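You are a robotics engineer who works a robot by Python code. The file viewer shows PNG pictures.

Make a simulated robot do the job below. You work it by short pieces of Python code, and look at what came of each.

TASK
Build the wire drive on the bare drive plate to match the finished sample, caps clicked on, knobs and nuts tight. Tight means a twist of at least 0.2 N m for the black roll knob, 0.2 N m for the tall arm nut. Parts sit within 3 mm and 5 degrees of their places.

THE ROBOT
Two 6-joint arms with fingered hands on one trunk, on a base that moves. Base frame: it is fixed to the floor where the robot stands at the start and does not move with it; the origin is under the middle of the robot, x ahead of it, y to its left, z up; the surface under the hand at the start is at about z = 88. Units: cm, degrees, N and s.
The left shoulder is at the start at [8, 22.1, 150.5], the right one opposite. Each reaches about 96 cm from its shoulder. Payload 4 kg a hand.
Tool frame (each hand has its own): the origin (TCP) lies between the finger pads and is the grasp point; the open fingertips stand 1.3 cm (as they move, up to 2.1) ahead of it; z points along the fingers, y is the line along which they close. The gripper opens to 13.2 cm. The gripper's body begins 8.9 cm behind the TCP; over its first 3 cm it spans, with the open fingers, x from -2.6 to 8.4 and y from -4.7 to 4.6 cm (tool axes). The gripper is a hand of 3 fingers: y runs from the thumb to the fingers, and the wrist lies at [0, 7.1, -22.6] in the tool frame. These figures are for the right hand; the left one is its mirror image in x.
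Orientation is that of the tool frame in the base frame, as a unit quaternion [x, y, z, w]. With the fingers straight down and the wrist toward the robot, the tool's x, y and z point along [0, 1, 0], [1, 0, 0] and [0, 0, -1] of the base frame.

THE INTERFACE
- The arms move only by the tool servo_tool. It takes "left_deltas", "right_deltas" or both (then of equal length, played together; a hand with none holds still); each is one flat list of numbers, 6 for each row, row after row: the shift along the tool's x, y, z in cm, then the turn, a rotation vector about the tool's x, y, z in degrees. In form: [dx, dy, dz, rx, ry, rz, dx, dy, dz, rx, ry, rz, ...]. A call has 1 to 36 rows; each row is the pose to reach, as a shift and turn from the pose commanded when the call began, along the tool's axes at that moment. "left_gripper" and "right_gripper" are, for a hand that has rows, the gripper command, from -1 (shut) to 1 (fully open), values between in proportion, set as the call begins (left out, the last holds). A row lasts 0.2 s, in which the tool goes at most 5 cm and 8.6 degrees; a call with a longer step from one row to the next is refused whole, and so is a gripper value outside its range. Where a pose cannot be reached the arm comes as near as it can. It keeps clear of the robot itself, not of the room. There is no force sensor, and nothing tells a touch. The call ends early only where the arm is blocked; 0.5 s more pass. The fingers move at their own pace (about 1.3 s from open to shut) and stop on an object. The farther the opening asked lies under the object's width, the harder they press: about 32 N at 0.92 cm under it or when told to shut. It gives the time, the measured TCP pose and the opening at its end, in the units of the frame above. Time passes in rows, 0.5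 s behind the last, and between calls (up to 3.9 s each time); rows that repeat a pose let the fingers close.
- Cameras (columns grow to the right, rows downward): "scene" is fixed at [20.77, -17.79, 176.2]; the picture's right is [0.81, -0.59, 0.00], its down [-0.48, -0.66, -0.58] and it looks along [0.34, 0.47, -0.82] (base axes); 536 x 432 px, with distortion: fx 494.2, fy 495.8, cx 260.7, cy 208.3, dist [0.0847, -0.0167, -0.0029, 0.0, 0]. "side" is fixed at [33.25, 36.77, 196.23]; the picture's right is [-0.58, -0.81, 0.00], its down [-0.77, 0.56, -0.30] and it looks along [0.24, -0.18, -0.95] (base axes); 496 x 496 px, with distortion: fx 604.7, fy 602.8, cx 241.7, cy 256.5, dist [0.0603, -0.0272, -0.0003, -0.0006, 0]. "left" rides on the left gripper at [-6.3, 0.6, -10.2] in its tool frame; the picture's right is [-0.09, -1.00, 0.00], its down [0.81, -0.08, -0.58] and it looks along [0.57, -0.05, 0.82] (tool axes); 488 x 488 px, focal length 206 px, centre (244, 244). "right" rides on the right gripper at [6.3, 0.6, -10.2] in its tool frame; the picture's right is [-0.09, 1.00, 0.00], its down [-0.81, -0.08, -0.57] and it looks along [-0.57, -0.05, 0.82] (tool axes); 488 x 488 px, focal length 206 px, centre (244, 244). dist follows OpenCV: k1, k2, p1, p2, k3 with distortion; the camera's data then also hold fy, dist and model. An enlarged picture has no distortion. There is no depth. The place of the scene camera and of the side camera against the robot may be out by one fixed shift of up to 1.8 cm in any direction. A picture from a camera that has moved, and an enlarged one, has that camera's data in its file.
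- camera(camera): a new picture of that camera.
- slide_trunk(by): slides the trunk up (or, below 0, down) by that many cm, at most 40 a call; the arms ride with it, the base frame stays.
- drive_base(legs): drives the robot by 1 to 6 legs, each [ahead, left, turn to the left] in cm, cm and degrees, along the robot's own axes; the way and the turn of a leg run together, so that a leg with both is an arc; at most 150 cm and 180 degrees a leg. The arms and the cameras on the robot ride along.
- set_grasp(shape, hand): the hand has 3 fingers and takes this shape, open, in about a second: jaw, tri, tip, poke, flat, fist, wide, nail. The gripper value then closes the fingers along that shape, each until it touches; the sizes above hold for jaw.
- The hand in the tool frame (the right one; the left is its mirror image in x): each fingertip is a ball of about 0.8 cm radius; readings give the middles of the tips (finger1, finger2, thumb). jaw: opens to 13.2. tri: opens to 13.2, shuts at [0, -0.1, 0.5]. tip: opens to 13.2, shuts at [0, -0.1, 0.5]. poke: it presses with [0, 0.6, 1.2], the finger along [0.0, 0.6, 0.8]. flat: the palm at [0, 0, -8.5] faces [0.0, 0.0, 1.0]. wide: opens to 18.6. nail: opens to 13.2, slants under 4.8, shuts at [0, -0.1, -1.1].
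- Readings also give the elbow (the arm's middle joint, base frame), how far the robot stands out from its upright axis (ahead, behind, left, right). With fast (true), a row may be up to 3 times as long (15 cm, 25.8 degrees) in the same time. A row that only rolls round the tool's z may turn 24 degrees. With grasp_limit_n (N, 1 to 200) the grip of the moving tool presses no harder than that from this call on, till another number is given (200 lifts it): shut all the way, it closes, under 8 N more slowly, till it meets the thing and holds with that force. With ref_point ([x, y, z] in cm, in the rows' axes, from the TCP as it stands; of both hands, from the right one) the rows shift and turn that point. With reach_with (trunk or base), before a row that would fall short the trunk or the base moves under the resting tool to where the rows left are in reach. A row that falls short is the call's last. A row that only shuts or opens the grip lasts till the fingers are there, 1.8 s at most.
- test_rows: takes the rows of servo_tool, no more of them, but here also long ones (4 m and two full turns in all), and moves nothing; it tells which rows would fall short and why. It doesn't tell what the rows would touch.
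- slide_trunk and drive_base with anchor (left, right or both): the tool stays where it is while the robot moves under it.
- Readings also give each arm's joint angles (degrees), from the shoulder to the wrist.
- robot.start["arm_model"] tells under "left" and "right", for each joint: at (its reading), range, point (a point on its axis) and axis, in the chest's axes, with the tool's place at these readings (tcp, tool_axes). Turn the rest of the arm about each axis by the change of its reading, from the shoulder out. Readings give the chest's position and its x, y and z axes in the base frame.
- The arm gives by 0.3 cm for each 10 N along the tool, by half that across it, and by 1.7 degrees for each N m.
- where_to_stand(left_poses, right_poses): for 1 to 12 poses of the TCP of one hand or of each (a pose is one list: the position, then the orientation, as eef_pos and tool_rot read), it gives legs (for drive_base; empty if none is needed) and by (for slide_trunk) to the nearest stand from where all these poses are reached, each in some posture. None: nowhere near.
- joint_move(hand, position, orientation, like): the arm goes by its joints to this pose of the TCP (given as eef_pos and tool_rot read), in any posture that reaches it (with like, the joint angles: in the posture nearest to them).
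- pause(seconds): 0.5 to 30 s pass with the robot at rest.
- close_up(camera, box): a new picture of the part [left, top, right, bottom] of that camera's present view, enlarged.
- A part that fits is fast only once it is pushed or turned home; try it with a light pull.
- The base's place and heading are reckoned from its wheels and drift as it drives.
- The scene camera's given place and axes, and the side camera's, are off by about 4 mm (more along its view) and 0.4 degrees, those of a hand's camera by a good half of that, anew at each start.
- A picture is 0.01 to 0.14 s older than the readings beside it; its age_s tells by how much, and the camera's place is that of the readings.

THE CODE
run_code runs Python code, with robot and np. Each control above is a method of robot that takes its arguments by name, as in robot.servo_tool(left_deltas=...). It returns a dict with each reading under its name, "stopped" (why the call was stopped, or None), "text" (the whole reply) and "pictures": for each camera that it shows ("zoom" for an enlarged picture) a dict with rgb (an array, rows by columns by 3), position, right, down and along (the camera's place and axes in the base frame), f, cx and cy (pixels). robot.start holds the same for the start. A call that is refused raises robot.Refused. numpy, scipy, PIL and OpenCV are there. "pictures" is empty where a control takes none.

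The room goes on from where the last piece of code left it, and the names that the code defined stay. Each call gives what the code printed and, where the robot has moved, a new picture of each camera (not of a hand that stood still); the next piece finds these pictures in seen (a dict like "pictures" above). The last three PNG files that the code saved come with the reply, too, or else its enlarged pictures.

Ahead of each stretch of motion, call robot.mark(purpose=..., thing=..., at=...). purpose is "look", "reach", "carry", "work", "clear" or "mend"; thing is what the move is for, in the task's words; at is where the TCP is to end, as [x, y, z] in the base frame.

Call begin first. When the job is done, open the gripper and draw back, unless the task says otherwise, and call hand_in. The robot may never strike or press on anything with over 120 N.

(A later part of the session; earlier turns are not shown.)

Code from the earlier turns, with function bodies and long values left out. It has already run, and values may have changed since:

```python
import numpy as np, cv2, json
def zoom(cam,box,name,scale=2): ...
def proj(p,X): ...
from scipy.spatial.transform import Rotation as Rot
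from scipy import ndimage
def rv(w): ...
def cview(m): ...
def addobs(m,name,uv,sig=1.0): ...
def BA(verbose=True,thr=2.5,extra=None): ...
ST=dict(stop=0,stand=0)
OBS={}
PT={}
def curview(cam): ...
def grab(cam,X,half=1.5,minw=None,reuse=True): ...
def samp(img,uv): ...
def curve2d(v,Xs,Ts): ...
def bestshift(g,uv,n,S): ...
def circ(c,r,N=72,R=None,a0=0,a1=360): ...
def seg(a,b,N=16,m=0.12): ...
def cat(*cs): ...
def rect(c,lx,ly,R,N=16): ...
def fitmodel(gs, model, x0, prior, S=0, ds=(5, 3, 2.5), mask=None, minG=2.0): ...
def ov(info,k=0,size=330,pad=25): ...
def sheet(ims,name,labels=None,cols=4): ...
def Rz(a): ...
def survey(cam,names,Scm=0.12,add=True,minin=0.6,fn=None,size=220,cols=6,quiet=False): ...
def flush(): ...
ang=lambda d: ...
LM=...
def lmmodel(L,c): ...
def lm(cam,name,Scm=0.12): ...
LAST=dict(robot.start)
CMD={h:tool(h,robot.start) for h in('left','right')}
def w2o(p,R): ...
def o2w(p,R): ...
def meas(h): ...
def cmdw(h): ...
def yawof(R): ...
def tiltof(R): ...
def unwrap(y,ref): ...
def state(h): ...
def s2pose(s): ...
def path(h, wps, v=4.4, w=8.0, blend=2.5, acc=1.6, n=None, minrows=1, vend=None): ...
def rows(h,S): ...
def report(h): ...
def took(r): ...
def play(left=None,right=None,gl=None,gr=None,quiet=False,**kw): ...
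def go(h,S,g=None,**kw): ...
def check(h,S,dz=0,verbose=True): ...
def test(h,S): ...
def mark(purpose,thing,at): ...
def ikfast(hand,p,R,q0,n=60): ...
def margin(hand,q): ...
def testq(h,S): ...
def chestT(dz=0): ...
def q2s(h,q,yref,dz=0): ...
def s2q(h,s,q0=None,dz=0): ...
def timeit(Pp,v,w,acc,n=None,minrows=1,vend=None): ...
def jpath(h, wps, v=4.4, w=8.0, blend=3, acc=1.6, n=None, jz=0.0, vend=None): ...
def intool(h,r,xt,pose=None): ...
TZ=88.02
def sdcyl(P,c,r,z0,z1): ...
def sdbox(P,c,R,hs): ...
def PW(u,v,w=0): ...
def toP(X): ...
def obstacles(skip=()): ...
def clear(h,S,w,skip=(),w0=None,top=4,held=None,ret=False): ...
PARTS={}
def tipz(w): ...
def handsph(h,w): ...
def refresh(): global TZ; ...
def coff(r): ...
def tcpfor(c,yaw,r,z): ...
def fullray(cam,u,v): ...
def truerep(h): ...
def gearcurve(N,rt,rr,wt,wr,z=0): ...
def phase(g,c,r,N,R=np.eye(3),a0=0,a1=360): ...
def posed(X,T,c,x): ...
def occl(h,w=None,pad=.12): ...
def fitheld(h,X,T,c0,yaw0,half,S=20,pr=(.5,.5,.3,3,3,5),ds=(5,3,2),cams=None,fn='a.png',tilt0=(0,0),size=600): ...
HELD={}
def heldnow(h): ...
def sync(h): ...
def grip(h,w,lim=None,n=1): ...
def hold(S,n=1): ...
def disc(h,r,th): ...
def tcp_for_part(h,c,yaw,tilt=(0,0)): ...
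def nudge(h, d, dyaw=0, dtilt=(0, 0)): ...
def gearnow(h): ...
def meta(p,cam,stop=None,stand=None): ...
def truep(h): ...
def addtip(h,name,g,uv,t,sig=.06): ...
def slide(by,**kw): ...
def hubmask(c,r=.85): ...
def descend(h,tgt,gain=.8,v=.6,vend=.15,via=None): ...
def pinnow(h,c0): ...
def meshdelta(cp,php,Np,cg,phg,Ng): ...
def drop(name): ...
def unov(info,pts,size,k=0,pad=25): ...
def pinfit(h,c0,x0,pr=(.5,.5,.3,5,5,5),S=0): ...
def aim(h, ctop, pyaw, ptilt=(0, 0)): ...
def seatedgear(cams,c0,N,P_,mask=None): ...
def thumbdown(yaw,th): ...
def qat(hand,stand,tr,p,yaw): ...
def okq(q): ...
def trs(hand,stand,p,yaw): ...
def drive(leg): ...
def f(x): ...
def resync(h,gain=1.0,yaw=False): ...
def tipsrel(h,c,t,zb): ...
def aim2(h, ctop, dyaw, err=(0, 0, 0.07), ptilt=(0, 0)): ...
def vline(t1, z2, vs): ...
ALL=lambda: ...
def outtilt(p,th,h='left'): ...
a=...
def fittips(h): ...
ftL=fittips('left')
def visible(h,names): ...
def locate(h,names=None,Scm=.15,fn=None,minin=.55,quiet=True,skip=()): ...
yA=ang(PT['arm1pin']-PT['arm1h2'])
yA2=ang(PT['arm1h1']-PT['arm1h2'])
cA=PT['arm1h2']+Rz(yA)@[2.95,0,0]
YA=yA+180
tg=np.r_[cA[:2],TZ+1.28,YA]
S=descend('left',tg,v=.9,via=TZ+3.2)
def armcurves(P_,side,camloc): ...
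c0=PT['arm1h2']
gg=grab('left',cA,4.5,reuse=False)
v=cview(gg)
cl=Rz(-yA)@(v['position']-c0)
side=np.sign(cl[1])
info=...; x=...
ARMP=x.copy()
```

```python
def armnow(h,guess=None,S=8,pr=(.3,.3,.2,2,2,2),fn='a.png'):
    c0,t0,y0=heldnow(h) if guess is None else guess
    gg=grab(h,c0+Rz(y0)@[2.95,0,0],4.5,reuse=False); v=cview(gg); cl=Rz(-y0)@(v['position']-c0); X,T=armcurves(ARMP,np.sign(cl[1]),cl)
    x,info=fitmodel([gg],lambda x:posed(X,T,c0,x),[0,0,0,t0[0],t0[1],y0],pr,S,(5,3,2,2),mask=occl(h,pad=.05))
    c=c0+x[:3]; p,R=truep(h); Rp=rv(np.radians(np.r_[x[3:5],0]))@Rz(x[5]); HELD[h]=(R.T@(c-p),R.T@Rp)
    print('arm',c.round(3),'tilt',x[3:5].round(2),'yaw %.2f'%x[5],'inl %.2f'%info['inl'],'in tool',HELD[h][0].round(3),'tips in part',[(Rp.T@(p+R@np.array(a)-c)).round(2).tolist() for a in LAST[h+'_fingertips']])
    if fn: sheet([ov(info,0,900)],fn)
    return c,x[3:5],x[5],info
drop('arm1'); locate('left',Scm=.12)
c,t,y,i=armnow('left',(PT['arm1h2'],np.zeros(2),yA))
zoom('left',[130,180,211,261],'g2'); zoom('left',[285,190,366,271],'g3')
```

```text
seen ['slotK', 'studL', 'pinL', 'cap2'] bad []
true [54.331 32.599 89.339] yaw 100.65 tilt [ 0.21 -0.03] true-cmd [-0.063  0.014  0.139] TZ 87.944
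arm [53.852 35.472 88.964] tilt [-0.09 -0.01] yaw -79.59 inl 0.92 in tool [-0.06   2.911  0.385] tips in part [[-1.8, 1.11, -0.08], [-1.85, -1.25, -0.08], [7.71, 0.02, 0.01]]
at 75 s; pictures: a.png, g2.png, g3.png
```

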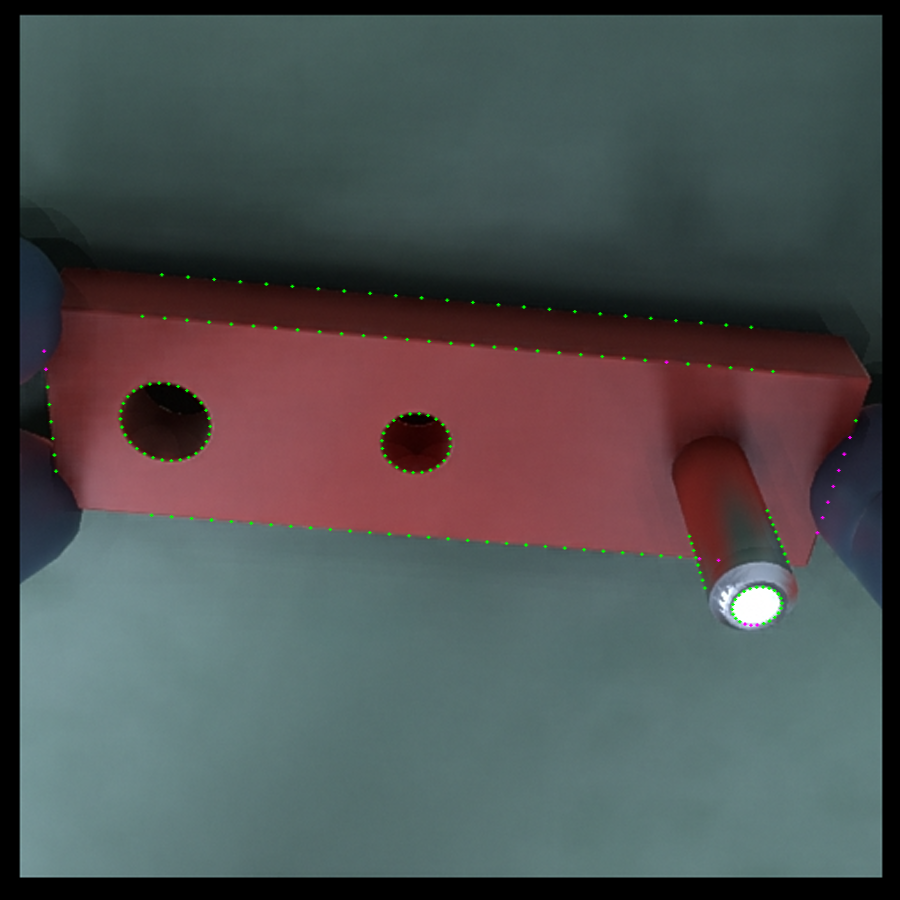

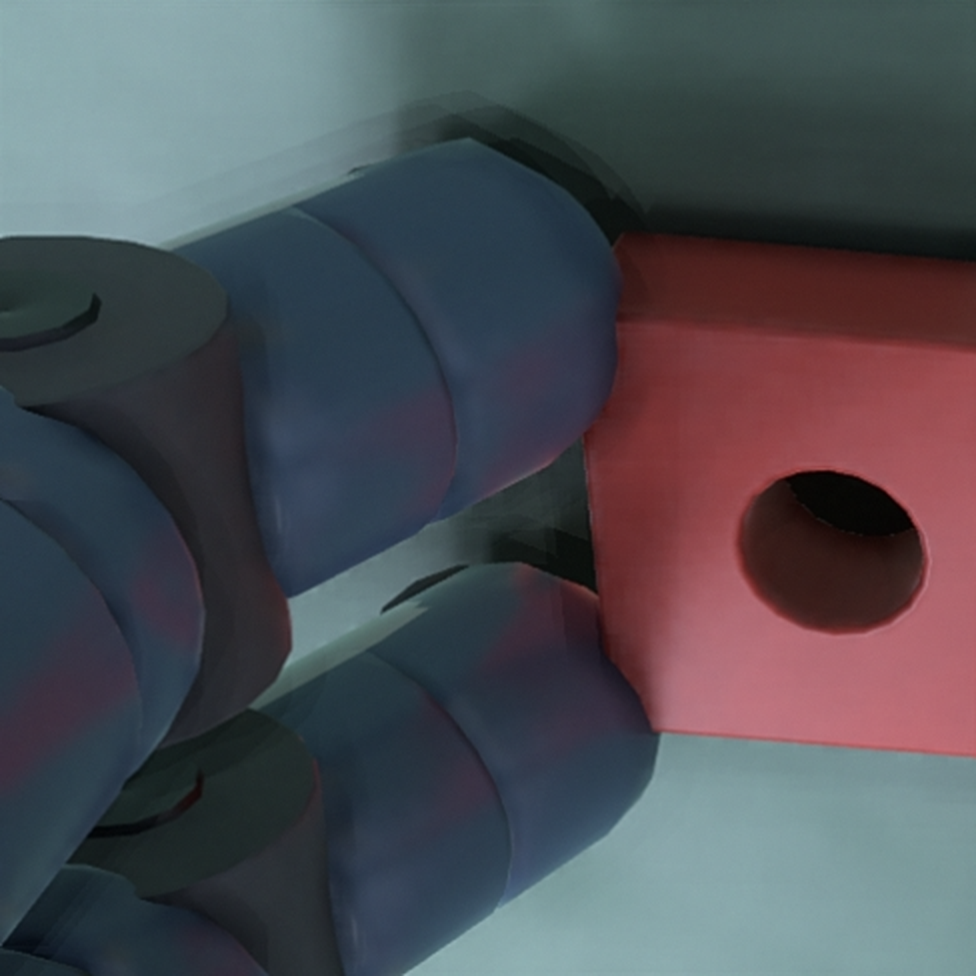

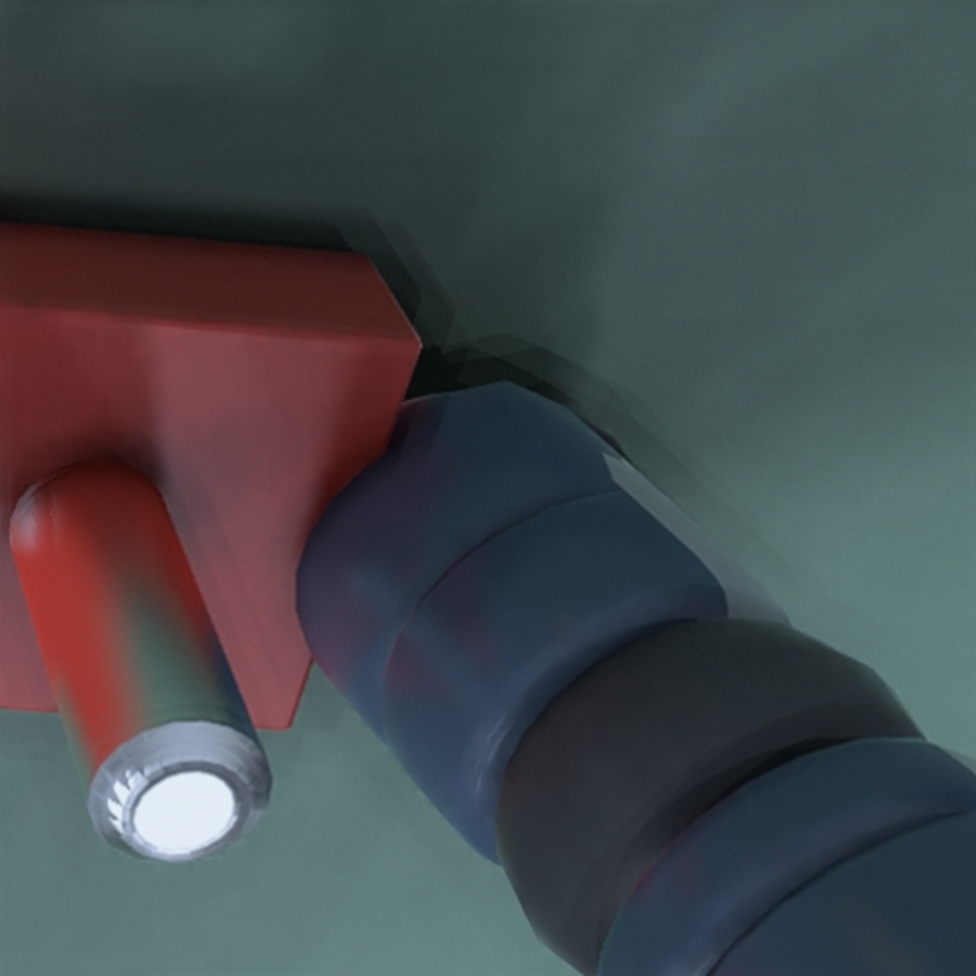

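```python
def heldpts(h,pts,r=.3):
    a,B=HELD[h]; return np.array([np.r_[a+B@np.array(p),r] for p in pts])
ARMS=[[x,y,-.7] for x in np.linspace(-.9,6.8,9) for y in(-.9,0,.9)]
PYAW=ang(PT['studR']-PT['studL']); print(PYAW,ang(PT['slotB']-PT['slotG']))
tg=aim2('left',PT['studL']+[0,0,1.4],unwrap(PYAW,y)-y,err=(0,0,.03)); s=state('left'); print(tg)
S=hold(path('left',[np.r_[s[:2],95.3,s[3]-2],np.r_[tg[0]+.2,tg[1]+1,95.9,tg[3:]],tg],v=3.6,acc=.9,vend=.3,blend=2.5))
check('left',S); clear('left',S[2:],7.8,held=heldpts('left',ARMS))
mark('carry','red pressure arm',tg-[0,0,3.2,0,0,0])
r=go('left',S)
locate('left',Scm=.2,fn='b.png'); c,t,y,i=armnow('left')
def armoff(c,t,y,stud,pin):
    Rp=rv(np.radians(np.r_[t,0]))@Rz(y); print('bottom of big hole - stud',(c+Rp@[0,0,-1]-PT[stud]).round(3),'small - dowel',(c+Rp@[2.6,0,-1]-PT[pin]).round(3))
armoff(c,t,y,'studL','pinL')
```

```text
-100.84109724053612 -100.84397863404583
[51.23608813 15.06087626 94.11386385 79.39710339  0.26866341 -0.12697762]
rows 16 ikerr 0.01 margin 33.5 qmin [-28. -13.   0.  94.  37. -81.  96.] qmax [  2.  -5.   0. 104.  40. -74. 109.] qend [-28.  -5.   0.  94.  37. -74. 109.]
clear [(0.37, 'studL', (12, 57)), (1.87, 'pinL', (12, 66)), (2.22, 'gear1', (12, 74)), (2.26, 'shaftL', (11, 74))]
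left t 78.1 pos [51.11 14.98 94.19] yaw 79.37 tilt [ 0.25 -0.01] | err [-0.13 -0.08  0.07] -0.03 [-0.01  0.11] w 7.62 tips [[-1.18, 4.71, 0.48], [1.18, 4.77, 0.47], [-0.05, -4.8, 0.34]] q [-29.0, -5.4, 0.0, 95.3, 36.8, -73.9, 109.9] chest 158.4
seen ['slotB', 'shaftL', 'shaftP', 'studR', 'pinR', 'nut1'] bad []
true [51.091 15.035 94.174] yaw 79.38 tilt [ 0.38 -0.07] true-cmd [-0.149 -0.029  0.062] TZ 87.951
arm [51.682 17.883 93.788] tilt [ 1.14 -0.22] yaw -101.46 inl 0.91 in tool [-0.057  2.905  0.406] tips in part [[-1.82, 1.1, -0.1], [-1.85, -1.26, -0.09], [7.7, 0.11, 0.17]]
bottom of big hole - stud [-0.145 -0.008  0.406] small - dowel [-0.179 -0.007  1.853]
at 78 s; pictures: scene, left, side, b.png, a.png
```

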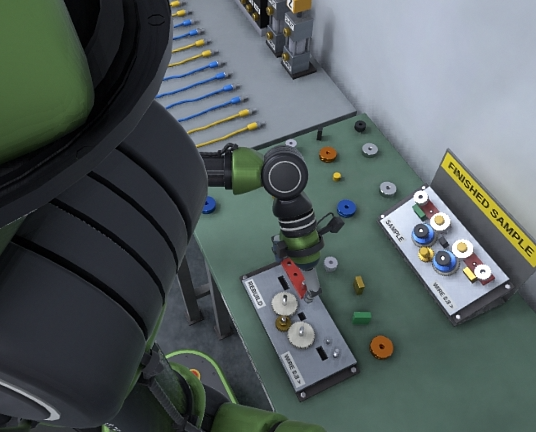

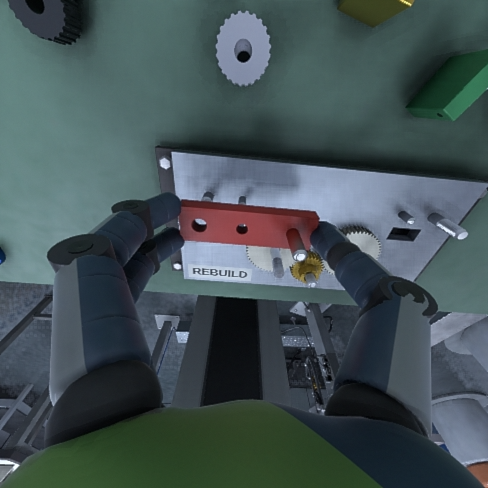

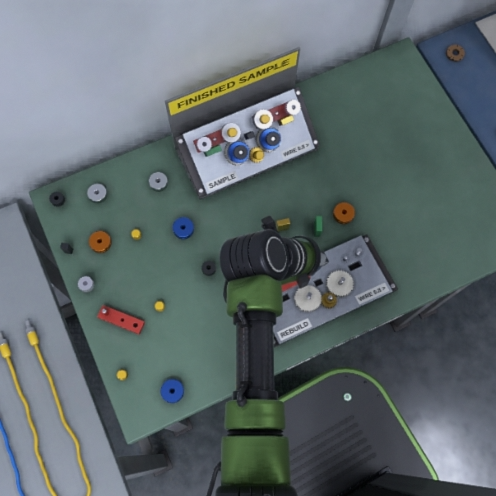

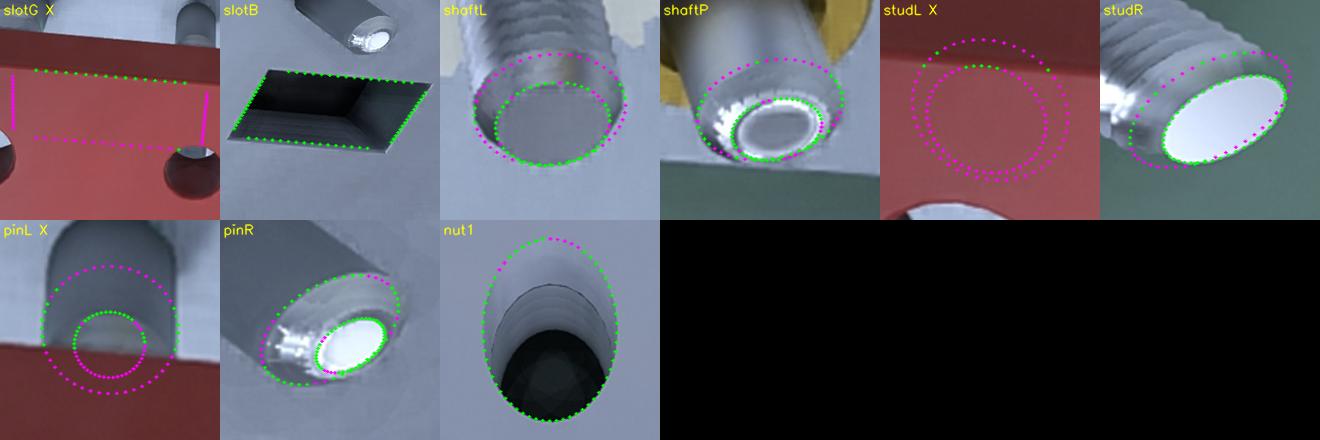

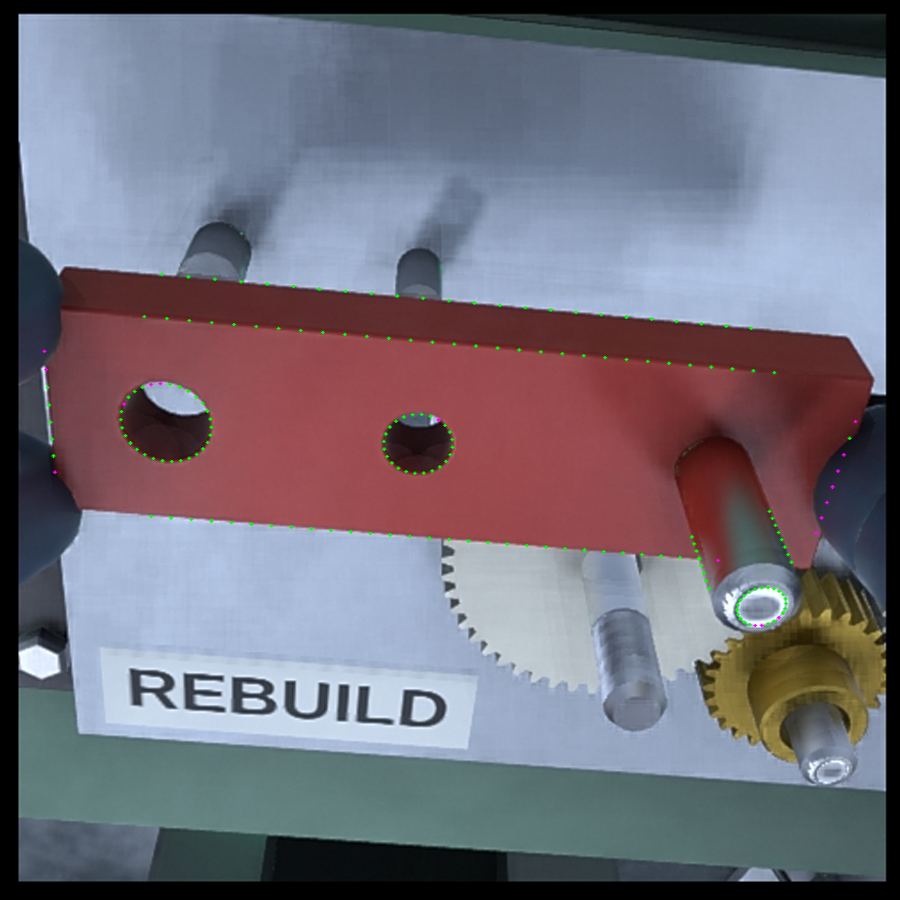

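```python
t1=aim('left',PT['studL']+[0,0,1.25],PYAW,(.3,0)); s=state('left'); print(s,t1)
S=np.vstack([[s+(t1-s)*.5],[t1],vline(t1,t1[2]-.95,[.12,.2,.25,.3])]); print(S.round(2))
r=go('left',S)
locate('left',Scm=.15,skip=['slotG','studL','pinL']); c,t,y,i=armnow('left'); armoff(c,t,y,'studL','pinL')
```

```text
[51.23958967 15.06404805 94.11257477 79.39508923  0.27831966 -0.13060384] [51.42029202 15.09224878 94.00059845 80.0122203  -0.56530754  0.07679793]
[[51.33 15.08 94.06 79.7  -0.14 -0.03]
 [51.42 15.09 94.   80.01 -0.57  0.08]
 [51.42 15.09 93.88 80.01 -0.57  0.08]
 [51.42 15.09 93.68 80.01 -0.57  0.08]
 [51.42 15.09 93.43 80.01 -0.57  0.08]
 [51.42 15.09 93.22 80.01 -0.57  0.08]
 [51.42 15.09 93.1  80.01 -0.57  0.08]
 [51.42 15.09 93.05 80.01 -0.57  0.08]]
left t 80.2 pos [51.24 15.08 93.14] yaw 79.82 tilt [-0.33 -0.19] | err [-0.18 -0.01  0.09] -0.19 [ 0.24 -0.27] w 7.62 tips [[-1.18, 4.71, 0.48], [1.18, 4.77, 0.47], [-0.05, -4.8, 0.34]] q [-28.5, -5.3, 0.0, 93.3, 37.8, -72.1, 108.4] chest 158.4
seen ['slotB', 'shaftL', 'shaftP', 'studR', 'pinR', 'nut1'] bad []
true [51.316 15.059 93.186] yaw 79.88 tilt [-0.34 -0.22] true-cmd [-0.103 -0.028  0.137] TZ 87.956
arm [51.899 17.895 92.778] tilt [ 0.42 -0.27] yaw -100.92 inl 0.90 in tool [-0.073  2.897  0.394] tips in part [[-1.83, 1.08, -0.11], [-1.85, -1.28, -0.1], [7.69, 0.08, 0.15]]
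bottom of big hole - stud [ 0.073 -0.009 -0.609] small - dowel [ 0.063 -0.013  0.87 ]
at 80 s; pictures: scene, left, side, a.png
```

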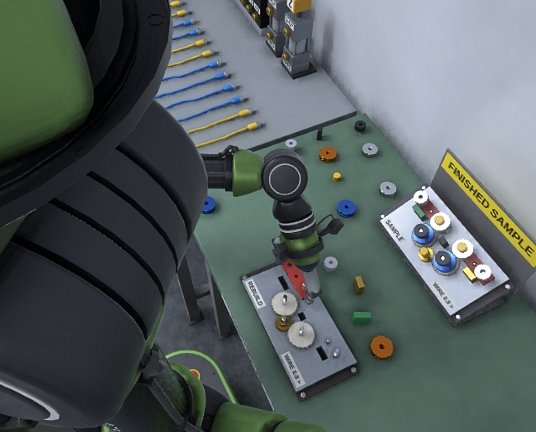

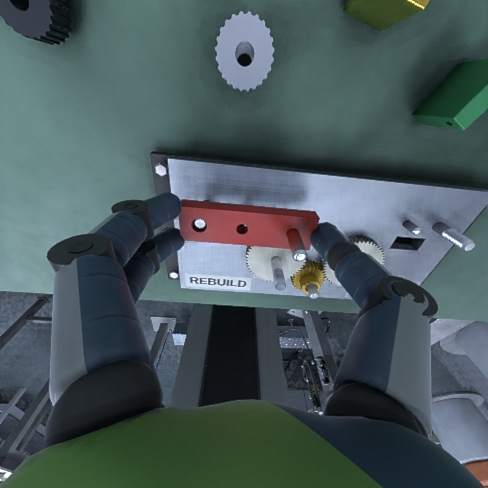

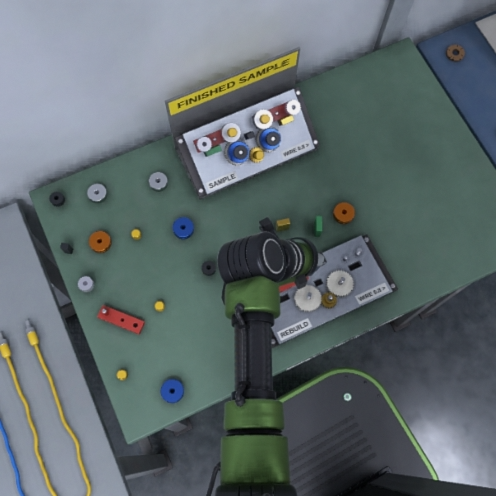

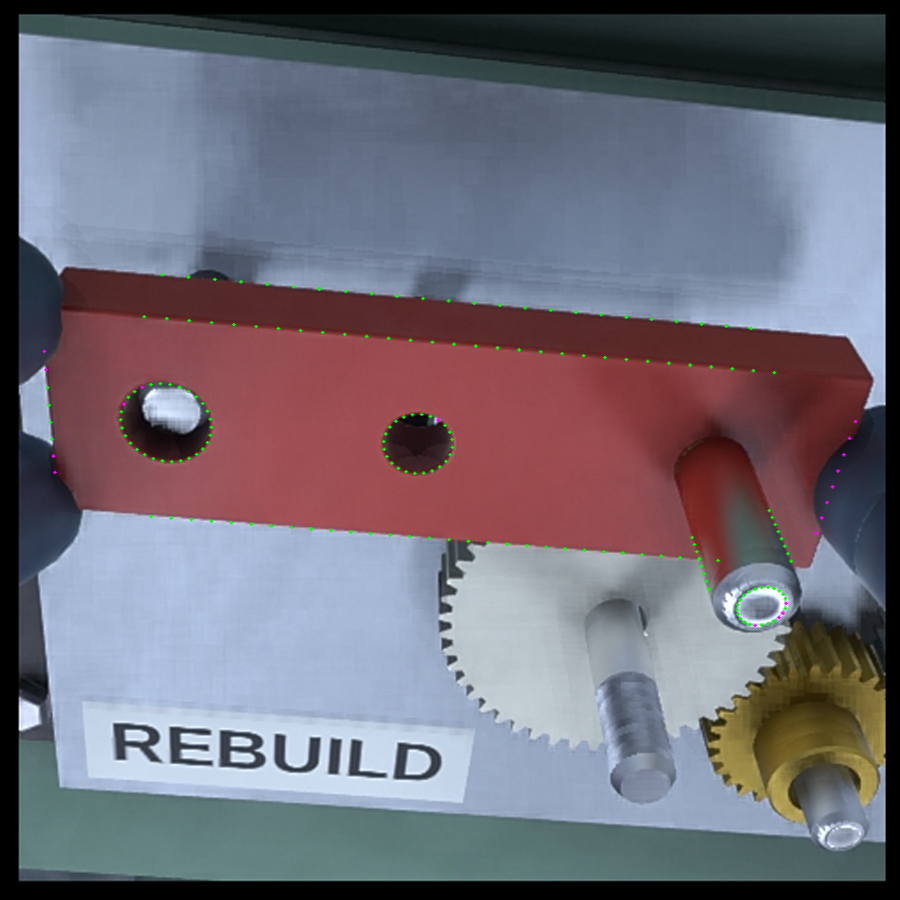

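```python
t1=nudge('left',[-.06,.01,-.2]); z2=t1[2]+.2-(toP(c)[2]-1.0)
S=np.vstack([[t1],vline(t1,z2,[.3,.3,.3,.35,.4])]); print(S[:,2].round(2))
r=go('left',S)
locate('left',Scm=.15,skip=['slotG','pinL']); c,t,y,i=armnow('left'); armoff(c,t,y,'studL','pinL'); print(toP(c))
```

```text
[92.85 92.55 92.25 91.95 91.6  91.2  90.99 90.87 90.82]
left t 82.3 pos [51.21 15.   91.03] yaw 79.83 tilt [-0.21 -0.2 ] | err [-0.15 -0.1   0.21] -0.19 [ 0.35 -0.28] w 7.61 tips [[-1.18, 4.71, 0.48], [1.18, 4.77, 0.47], [-0.05, -4.8, 0.34]] q [-28.5, -4.7, 0.0, 89.1, 38.4, -69.2, 106.1] chest 158.41
seen ['slotB', 'shaftL', 'shaftP', 'studL', 'pinR', 'nut1'] bad []
true [51.26  15.086 91.01 ] yaw 79.84 tilt [-0.24 -0.27] true-cmd [-0.101 -0.01   0.194] TZ 87.958
arm [51.85  17.918 90.6  ] tilt [ 0.05 -0.07] yaw -100.72 inl 0.79 in tool [-0.079  2.893  0.401] tips in part [[-1.83, 1.08, -0.08], [-1.86, -1.28, -0.08], [7.69, 0.05, 0.09]]
bottom of big hole - stud [ 0.022  0.008 -2.789] small - dowel [ 0.021  0.002 -1.292]
[-9.00251173  3.04308957  1.05190034]
at 82 s; pictures: scene, left, side, a.png
```

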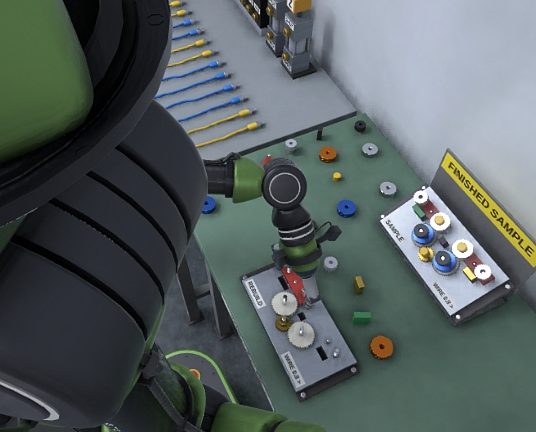

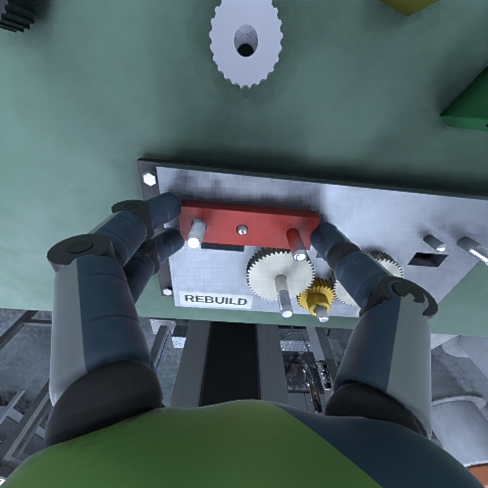

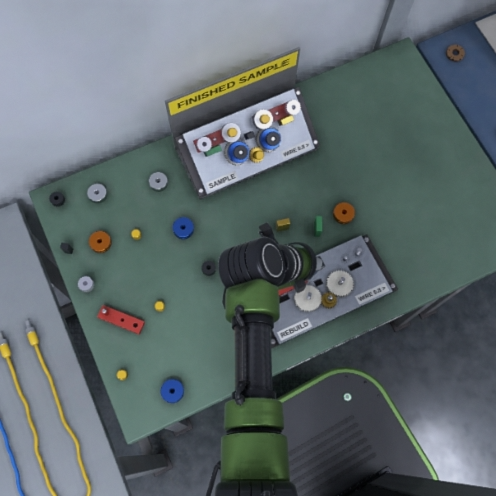

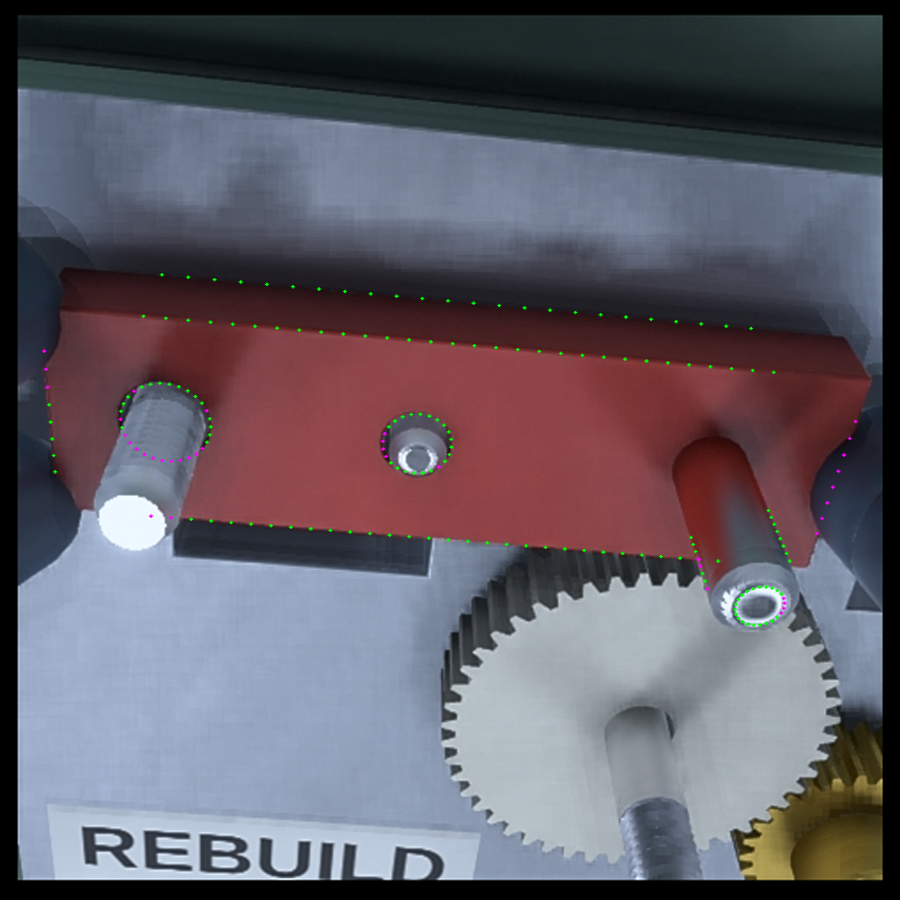

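```python
PARTS['arm1']=dict(c=np.r_[PT['studL'][:2],PT['slotK'][2]],yaw=PYAW)
yB=ang(PT['arm2pin']-PT['arm2h2']); cB=PT['arm2h2']+Rz(yB)@[2.95,0,0]; print(yB,cB,LAST['trunk travel left (down, up)'])
for z in(1.3,3,5): print('pick+',z,s2q('left',np.r_[cB[:2],TZ+z,yB])[0].round(1),'pick-',s2q('left',np.r_[cB[:2],TZ+z,yB-180])[0].round(1))
for w in(1.4,4.6,6): print('place+',w,s2q('left',np.r_[PW(6.05,3.03,w),79.2])[0].round(1),'place-',s2q('left',np.r_[PW(6.05,3.03,w),-100.8])[0].round(1))
clear('left',[np.r_[cB[:2],TZ+1.4,yB]],10.0); clear('left',[np.r_[PW(6.05,3.03,1.45),79.2]],9.2,top=6); clear('left',[np.r_[PW(6.05,3.03,1.45),79.2]],7.9,top=6); clear('left',[np.r_[PW(6.05,3.03,1.45),-100.8]],9.2,top=6)
print(s2q('left',state('left'))[0].round(1),LAST['left_joint angles'])
```

```text
32.29170568740105 [63.92013801 42.56742597 88.95674665] [-83.7, 0.3]
pick+ 1.3 [  12.5   15.4    0.    61.    18.4 -112.4   28.3] pick- [   1.6   -4.6    0.    85.6  -29.9  -51.6 -129.7]
pick+ 3 [  12.5   14.4    0.    65.5   18.9 -115.6   29.5] pick- [   1.6   -5.2    0.    89.2  -28.8  -54.2 -131.5]
pick+ 5 [  12.5   13.5    0.    70.2   19.6 -119.2   30.9] pick- [   1.6   -5.8    0.    93.1  -27.7  -57.2 -133.4]
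place+ 1.4 [-43.5   6.2   0.   76.4  35.2 -59.7 117.9] place- [ -55.7   25.4    0.    49.3  -24.2 -106.5  -38.4]
place+ 4.6 [-43.5   5.3   0.   83.1  33.5 -64.3 121.5] place- [ -55.7   23.1    0.    58.5  -25.3 -112.8  -41.5]
place+ 6 [-43.5   5.    0.   85.8  32.9 -66.3 122.9] place- [ -55.7   22.5    0.    61.9  -25.8 -115.3  -42.8]
clear [(0.1, 'table', (0, 14)), (0.84, 'nut2', (0, 24)), (0.85, 'arm2', (0, 14)), (3.13, 'cap2', (0, 43))]
clear [(0.15, 'plate', (0, 14)), (0.52, 'gear2', (0, 14)), (1.25, 'studR', (0, 44)), (1.43, 'gear1', (0, 13)), (1.67, 'arm1', (0, 28)), (1.74, 'table', (0, 14))]
clear [(0.09, 'gear2', (0, 14)), (0.15, 'plate', (0, 14)), (0.6, 'studR', (0, 44)), (1.74, 'table', (0, 14)), (1.88, 'gear1', (0, 12)), (2.13, 'shaftR', (0, 14))]
clear [(0.15, 'plate', (0, 14)), (1.41, 'gear2', (0, 44)), (1.52, 'studR', (0, 29)), (1.55, 'arm1', (0, 43)), (1.74, 'table', (0, 14)), (2.08, 'gear1', (0, 43))]
[-27.6  -4.1   0.   87.8  39.4 -69.3 105. ] [-28.5, -4.7, 0.0, 89.1, 38.4, -69.2, 106.1]
at 82 s; pictures: none, as the robot has not moved
```

```python
lib9=r'''
def dense(h,wps,v,w,blend,s0=None):
    s0=state(h) if s0 is None else s0; W=np.array([s0]+[np.r_[a,np.zeros(6-len(a))] for a in wps],float); k=v/w
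    L=np.array([max(np.linalg.norm(b[:3]-a[:3]),k*np.linalg.norm(b[3:]-a[3:]),1e-6) for a,b in zip(W[:-1],W[1:])]); c=np.r_[0,np.cumsum(L)]
    ss=np.linspace(0,c[-1],400); Pp=np.stack([np.interp(ss,c,W[:,i]) for i in range(6)],1)
    for i in range(1,len(W)-1):
        b=min(blend,L[i-1]*.5,L[i]*.5); m=np.abs(ss-c[i])<b; t=((ss[m]-c[i]+b)/(2*b))[:,None]
        A=W[i]+(W[i-1]-W[i])*b/L[i-1]; B=W[i]+(W[i+1]-W[i])*b/L[i]; Pp[m]=(1-t)**2*A+2*t*(1-t)*W[i]+t*t*B
    return Pp
def rpath(h,wps,v=4.4,w=8.0,blend=2.5,acc=1.0,vend=.3,lim=-111.5,s0=None):
    Pp=dense(h,wps,v,w,blend,s0); idx=np.linspace(0,399,58).astype(int); C,c=chestT(); q=np.array(LAST[h+'_joint angles'],float); th=[]
    for i in idx:
        t=0
        while True:
            s=Pp[i].copy(); s[4:]+=outtilt(s,t,h); p,R=w2o(*s2pose(s)); q,e=ikfast(h,C.T@(p-c),C.T@R,q)
            if q[5]>=lim or t>40: break
            t+=max(.4,(lim-q[5])*.9)
        th.append(t)
    th=np.interp(np.arange(400),idx,th); t2=ndimage.gaussian_filter1d(ndimage.maximum_filter1d(th,31),9,mode='nearest'); u=np.arange(400)
    t2=t2*np.minimum(1,np.minimum(u,399-u)/22.)
    for i in range(400): Pp[i,4:]+=outtilt(Pp[i],t2[i],h)
    if t2.max()>.1: print('lean %.1f'%t2.max())
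    return timeit(Pp,v,w,acc,vend=vend)
def run(h,S,g=None,**kw):
    # test first, then play in calls of at most 36 rows
    t=robot.test_rows(**{h+'_deltas':rows(h,S[:36])})['text']
    if not t.startswith('every'): print('NOT RUN:',t[:400]); return None
    r=go(h,S[:36],g,**kw)
    if len(S)>36 and not r.get('stopped'): return run(h,S[36:])
    return r
'''
exec(lib9)
HELD.pop('left',None); s=state('left'); YB=yB-180
tg=np.r_[cB[:2],TZ+4.2,YB]
S=hold(np.vstack([[s+[0,0,.1,0,0,0]],rpath('left',[np.r_[s[:2],96,s[3]-2],np.r_[66,24,97,-22],np.r_[cB[:2],96,YB+10],tg],s0=s+[0,0,.1,0,0,0],w=8.4,vend=.5)]))
e,m,Q=check('left',S); clear('left',S[2:],10.0,top=6); print(np.c_[S.round(1),Q.round(0)][::3]); print(len(S)); clear('left',[np.r_[cB[:2],TZ+1.4,YB]],10.0)
```

```text
lean 22.8
rows 38 ikerr 0.01 margin 3.7 qmin [ -28.   -6.    0.   84.  -40. -111. -133.] qmax [  2.   8.   0.  97.  40. -56. 107.] qend [   2.   -6.    0.   92.  -28.  -56. -133.]
clear [(1.76, 'arm1', (0, 44)), (1.9, 'arm2', (34, 44)), (1.97, 'studL', (0, 14)), (2.0, 'nut2', (34, 44)), (2.37, 'plate', (0, 14)), (2.5, 'gear1', (0, 44))]
[[  51.4   15.1   90.9   80.    -0.6    0.1  -28.    -4.     0.    88.    39.   -69.   105. ]
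 [  51.6   15.3   95.7   76.3   -0.     0.   -27.    -4.     0.    96.    38.   -79.   107. ]
 [  55.    17.3   96.2   53.2   -0.    -0.   -21.     3.     0.    89.    40.   -97.    85. ]
 [  58.3   19.3   96.5   30.7   -4.5   -6.9  -18.     5.     0.    88.    35.  -107.    59. ]
 [  61.5   21.2   96.7    8.9   -9.4  -17.   -16.     4.     0.    90.    23.  -109.    32. ]
 [  65.    23.4   96.9  -15.3   -9.3  -20.8  -16.     7.     0.    87.     6.  -111.     8. ]
 [  65.7   26.9   96.8  -39.9   -7.6  -21.   -16.     6.     0.    88.   -12.  -110.   -17. ]
 [  65.3   30.7   96.6  -63.5   -4.2  -15.4  -16.     5.     0.    88.   -28.  -108.   -42. ]
 [  64.9   34.    96.5  -84.3   -0.5   -2.8  -13.     8.     0.    84.   -37.  -105.   -69. ]
 [  64.4   37.9   96.3 -108.4    0.     0.    -9.     2.     0.    90.   -40.   -90.   -94. ]
 [  64.1   41.3   96.1 -129.7    0.     0.    -3.    -3.     0.    96.   -35.   -73.  -115. ]
 [  63.9   42.6   94.  -142.8    0.     0.     1.    -5.     0.    95.   -30.   -62.  -129. ]
 [  63.9   42.6   92.2 -147.7    0.     0.     2.    -6.     0.    92.   -28.   -56.  -133. ]]
38
clear [(0.1, 'table', (0, 14)), (0.85, 'arm2', (0, 14)), (1.67, 'nut2', (0, 39)), (2.0, 'cap2', (0, 13))]
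at 82 s; pictures: none, as the robot has not moved
```

```python
mark('clear','red pressure arm',s[:3]+[0,0,5])
r=go('left',[s+[0,0,.12,0,0,0]],10.0,grasp_limit_n=200)
s=state('left'); S=rpath('left',[np.r_[s[:2],96,s[3]-2],np.r_[66,24,97,-22],np.r_[cB[:2],96,YB+10],tg],w=8.5,vend=.5,acc=1.3); print(len(S))
mark('reach','second red pressure arm',np.r_[cB[:2],TZ+1.35])
r=run('left',hold(S) if len(S)<36 else S)
locate('left',Scm=.25,fn='b.png',skip=['arm2pin'])
```

```text
left t 83.0 pos [51.23 14.97 91.05] yaw 79.83 tilt [-0.33 -0.19] | err [-0.14 -0.13  0.12] -0.19 [ 0.24 -0.27] w 8.36 tips [[-1.17, 5.02, 0.53], [1.24, 4.94, 0.55], [0.07, -5.14, 0.43]] q [-28.5, -4.7, 0.0, 89.2, 38.5, -69.2, 106.1] chest 158.4
lean 22.9
35
NOT RUN: left hand would fall short: row 26 (row 26: joint 5 at its end (1 is at the shoulder); short by 1.2 cm and 318.0 degrees; another posture of the arm reaches the last pose; with reach_with the robot looks for a place from which the rows are in reach)
left fingertips at the last pose, as now bent (base frame): [[58.7, 40.8, 91.8], [60.0, 38.7, 91.8], [68.7, 45.7, 91.9]]
seen ['slotB', 'shaftL', 'shaftP', 'studL', 'pinL', 'pinR', 'nut1'] bad [('pinL', np.float64(0.038))]
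true [51.267 15.05  91.051] yaw 79.87 tilt [-0.32 -0.24] true-cmd [-0.097 -0.046  0.116] TZ 87.960
at 83 s; pictures: scene, left, side, b.png
```

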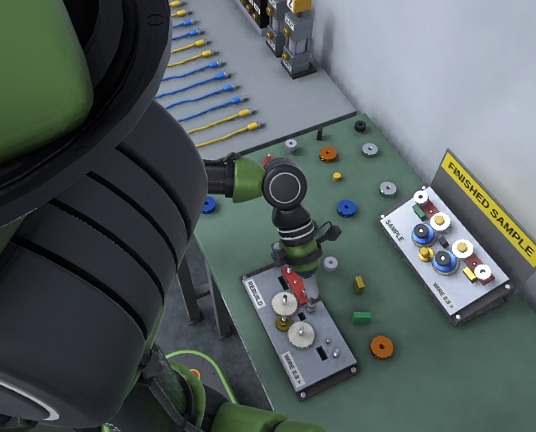

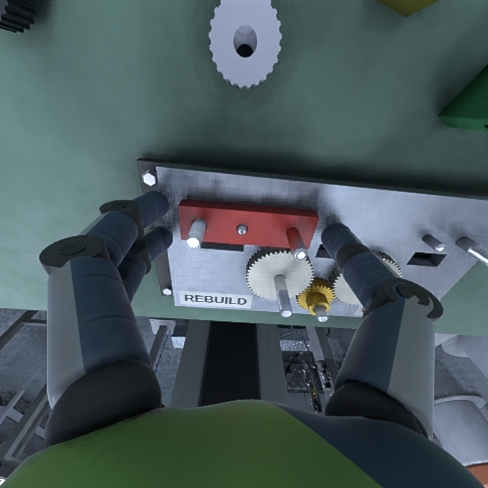

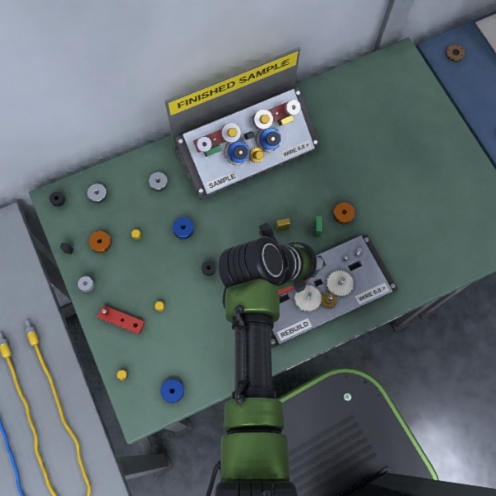

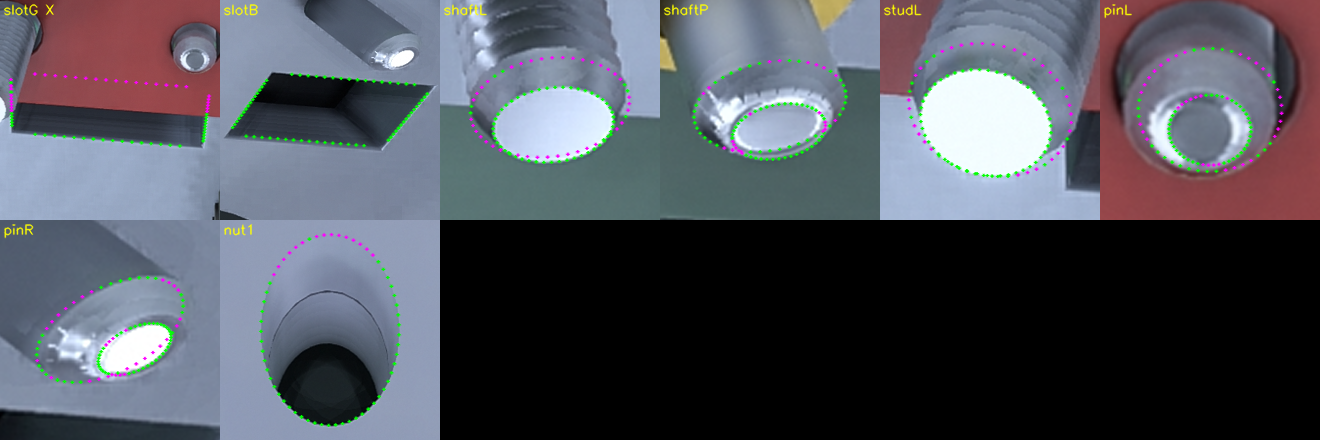

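```python
def rows(h,S):
    p0,R0=CMD[h]; out=[]; prev=np.zeros(3)
    for s in S:
        p,R=w2o(*s2pose(s)); w=Rot.from_matrix(R0.T@R).as_rotvec(degrees=True); n=np.linalg.norm(w)
        if n>1e-6:
            w2=w*(1-360/n)
            if np.linalg.norm(w2-prev)<np.linalg.norm(w-prev): w=w2
        prev=w; out+=list(R0.T@(p-p0))+list(w)
    return [round(float(a),4) for a in out]
for k,o in OBS.items():
    if k[0]=='left' and k[2] in('pinL','pinR','shaftP','arm1pin','arm2pin'): o['sig']*=3
_add=addobs
def addobs(m,name,uv,sig=1.0):
    if m['cam'] in('left','right') and name in('pinL','pinR','shaftP','arm1pin','arm2pin'): sig*=3
    m={k:v for k,v in m.items() if k not in('rgb','sm','gx','gy')}
    OBS[(m['cam'],m['stop'] if m['cam'] in('left','right') else 0,name)]=dict(m=m,name=name,xy=np.array([(uv[0]-m['cx'])/m['f'],(uv[1]-m['cy'])/m['f']]),sig=sig/m['f'])
for o in OBS.values():
    for k in('sm','gx','gy'): o['m'].pop(k,None)
D=np.array(rows('left',S)).reshape(-1,6); print(np.linalg.norm(np.diff(D[:,3:],axis=0),axis=1).round(1))
try:
    r=run('left',hold(S))
    if r: locate('left',Scm=.25,fn='b.png',skip=['arm2pin'])
except robot.Refused as e: print('refused',e)
```

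```text
[0.9 5.3 8.3 8.3 8.3 8.3 8.4 8.4 8.4 8.4 8.5 8.5 8.5 8.6 8.6 8.6 8.7 8.8 9.  9.2 9.5 9.7 8.9 8.4 8.3 8.1 7.3 6.3 5.4 4.5 3.5 2.6 1.6 0.8]
left t 90.8 pos [63.84 42.64 92.23] yaw -147.97 tilt [ 0.14 -0.05] | err [-0.08  0.08  0.07] -0.26 [ 0.14 -0.05] w 9.85 tips [[-1.22, 5.76, 0.49], [1.17, 5.81, 0.46], [0.04, -5.83, 0.4]] q [1.3, -6.3, 0.0, 92.8, -28.4, -56.4, -132.7] chest 158.37
seen ['roller1', 'blue1', 'orange2', 'arm2h1', 'arm2h2', 'cap1', 'cap2', 'cap3'] bad []
true [63.833 42.652 92.297] yaw -147.86 tilt [0.17 0.  ] true-cmd [-0.094  0.088  0.146] TZ 87.954
at 91 s; pictures: scene, left, side, b.png
```

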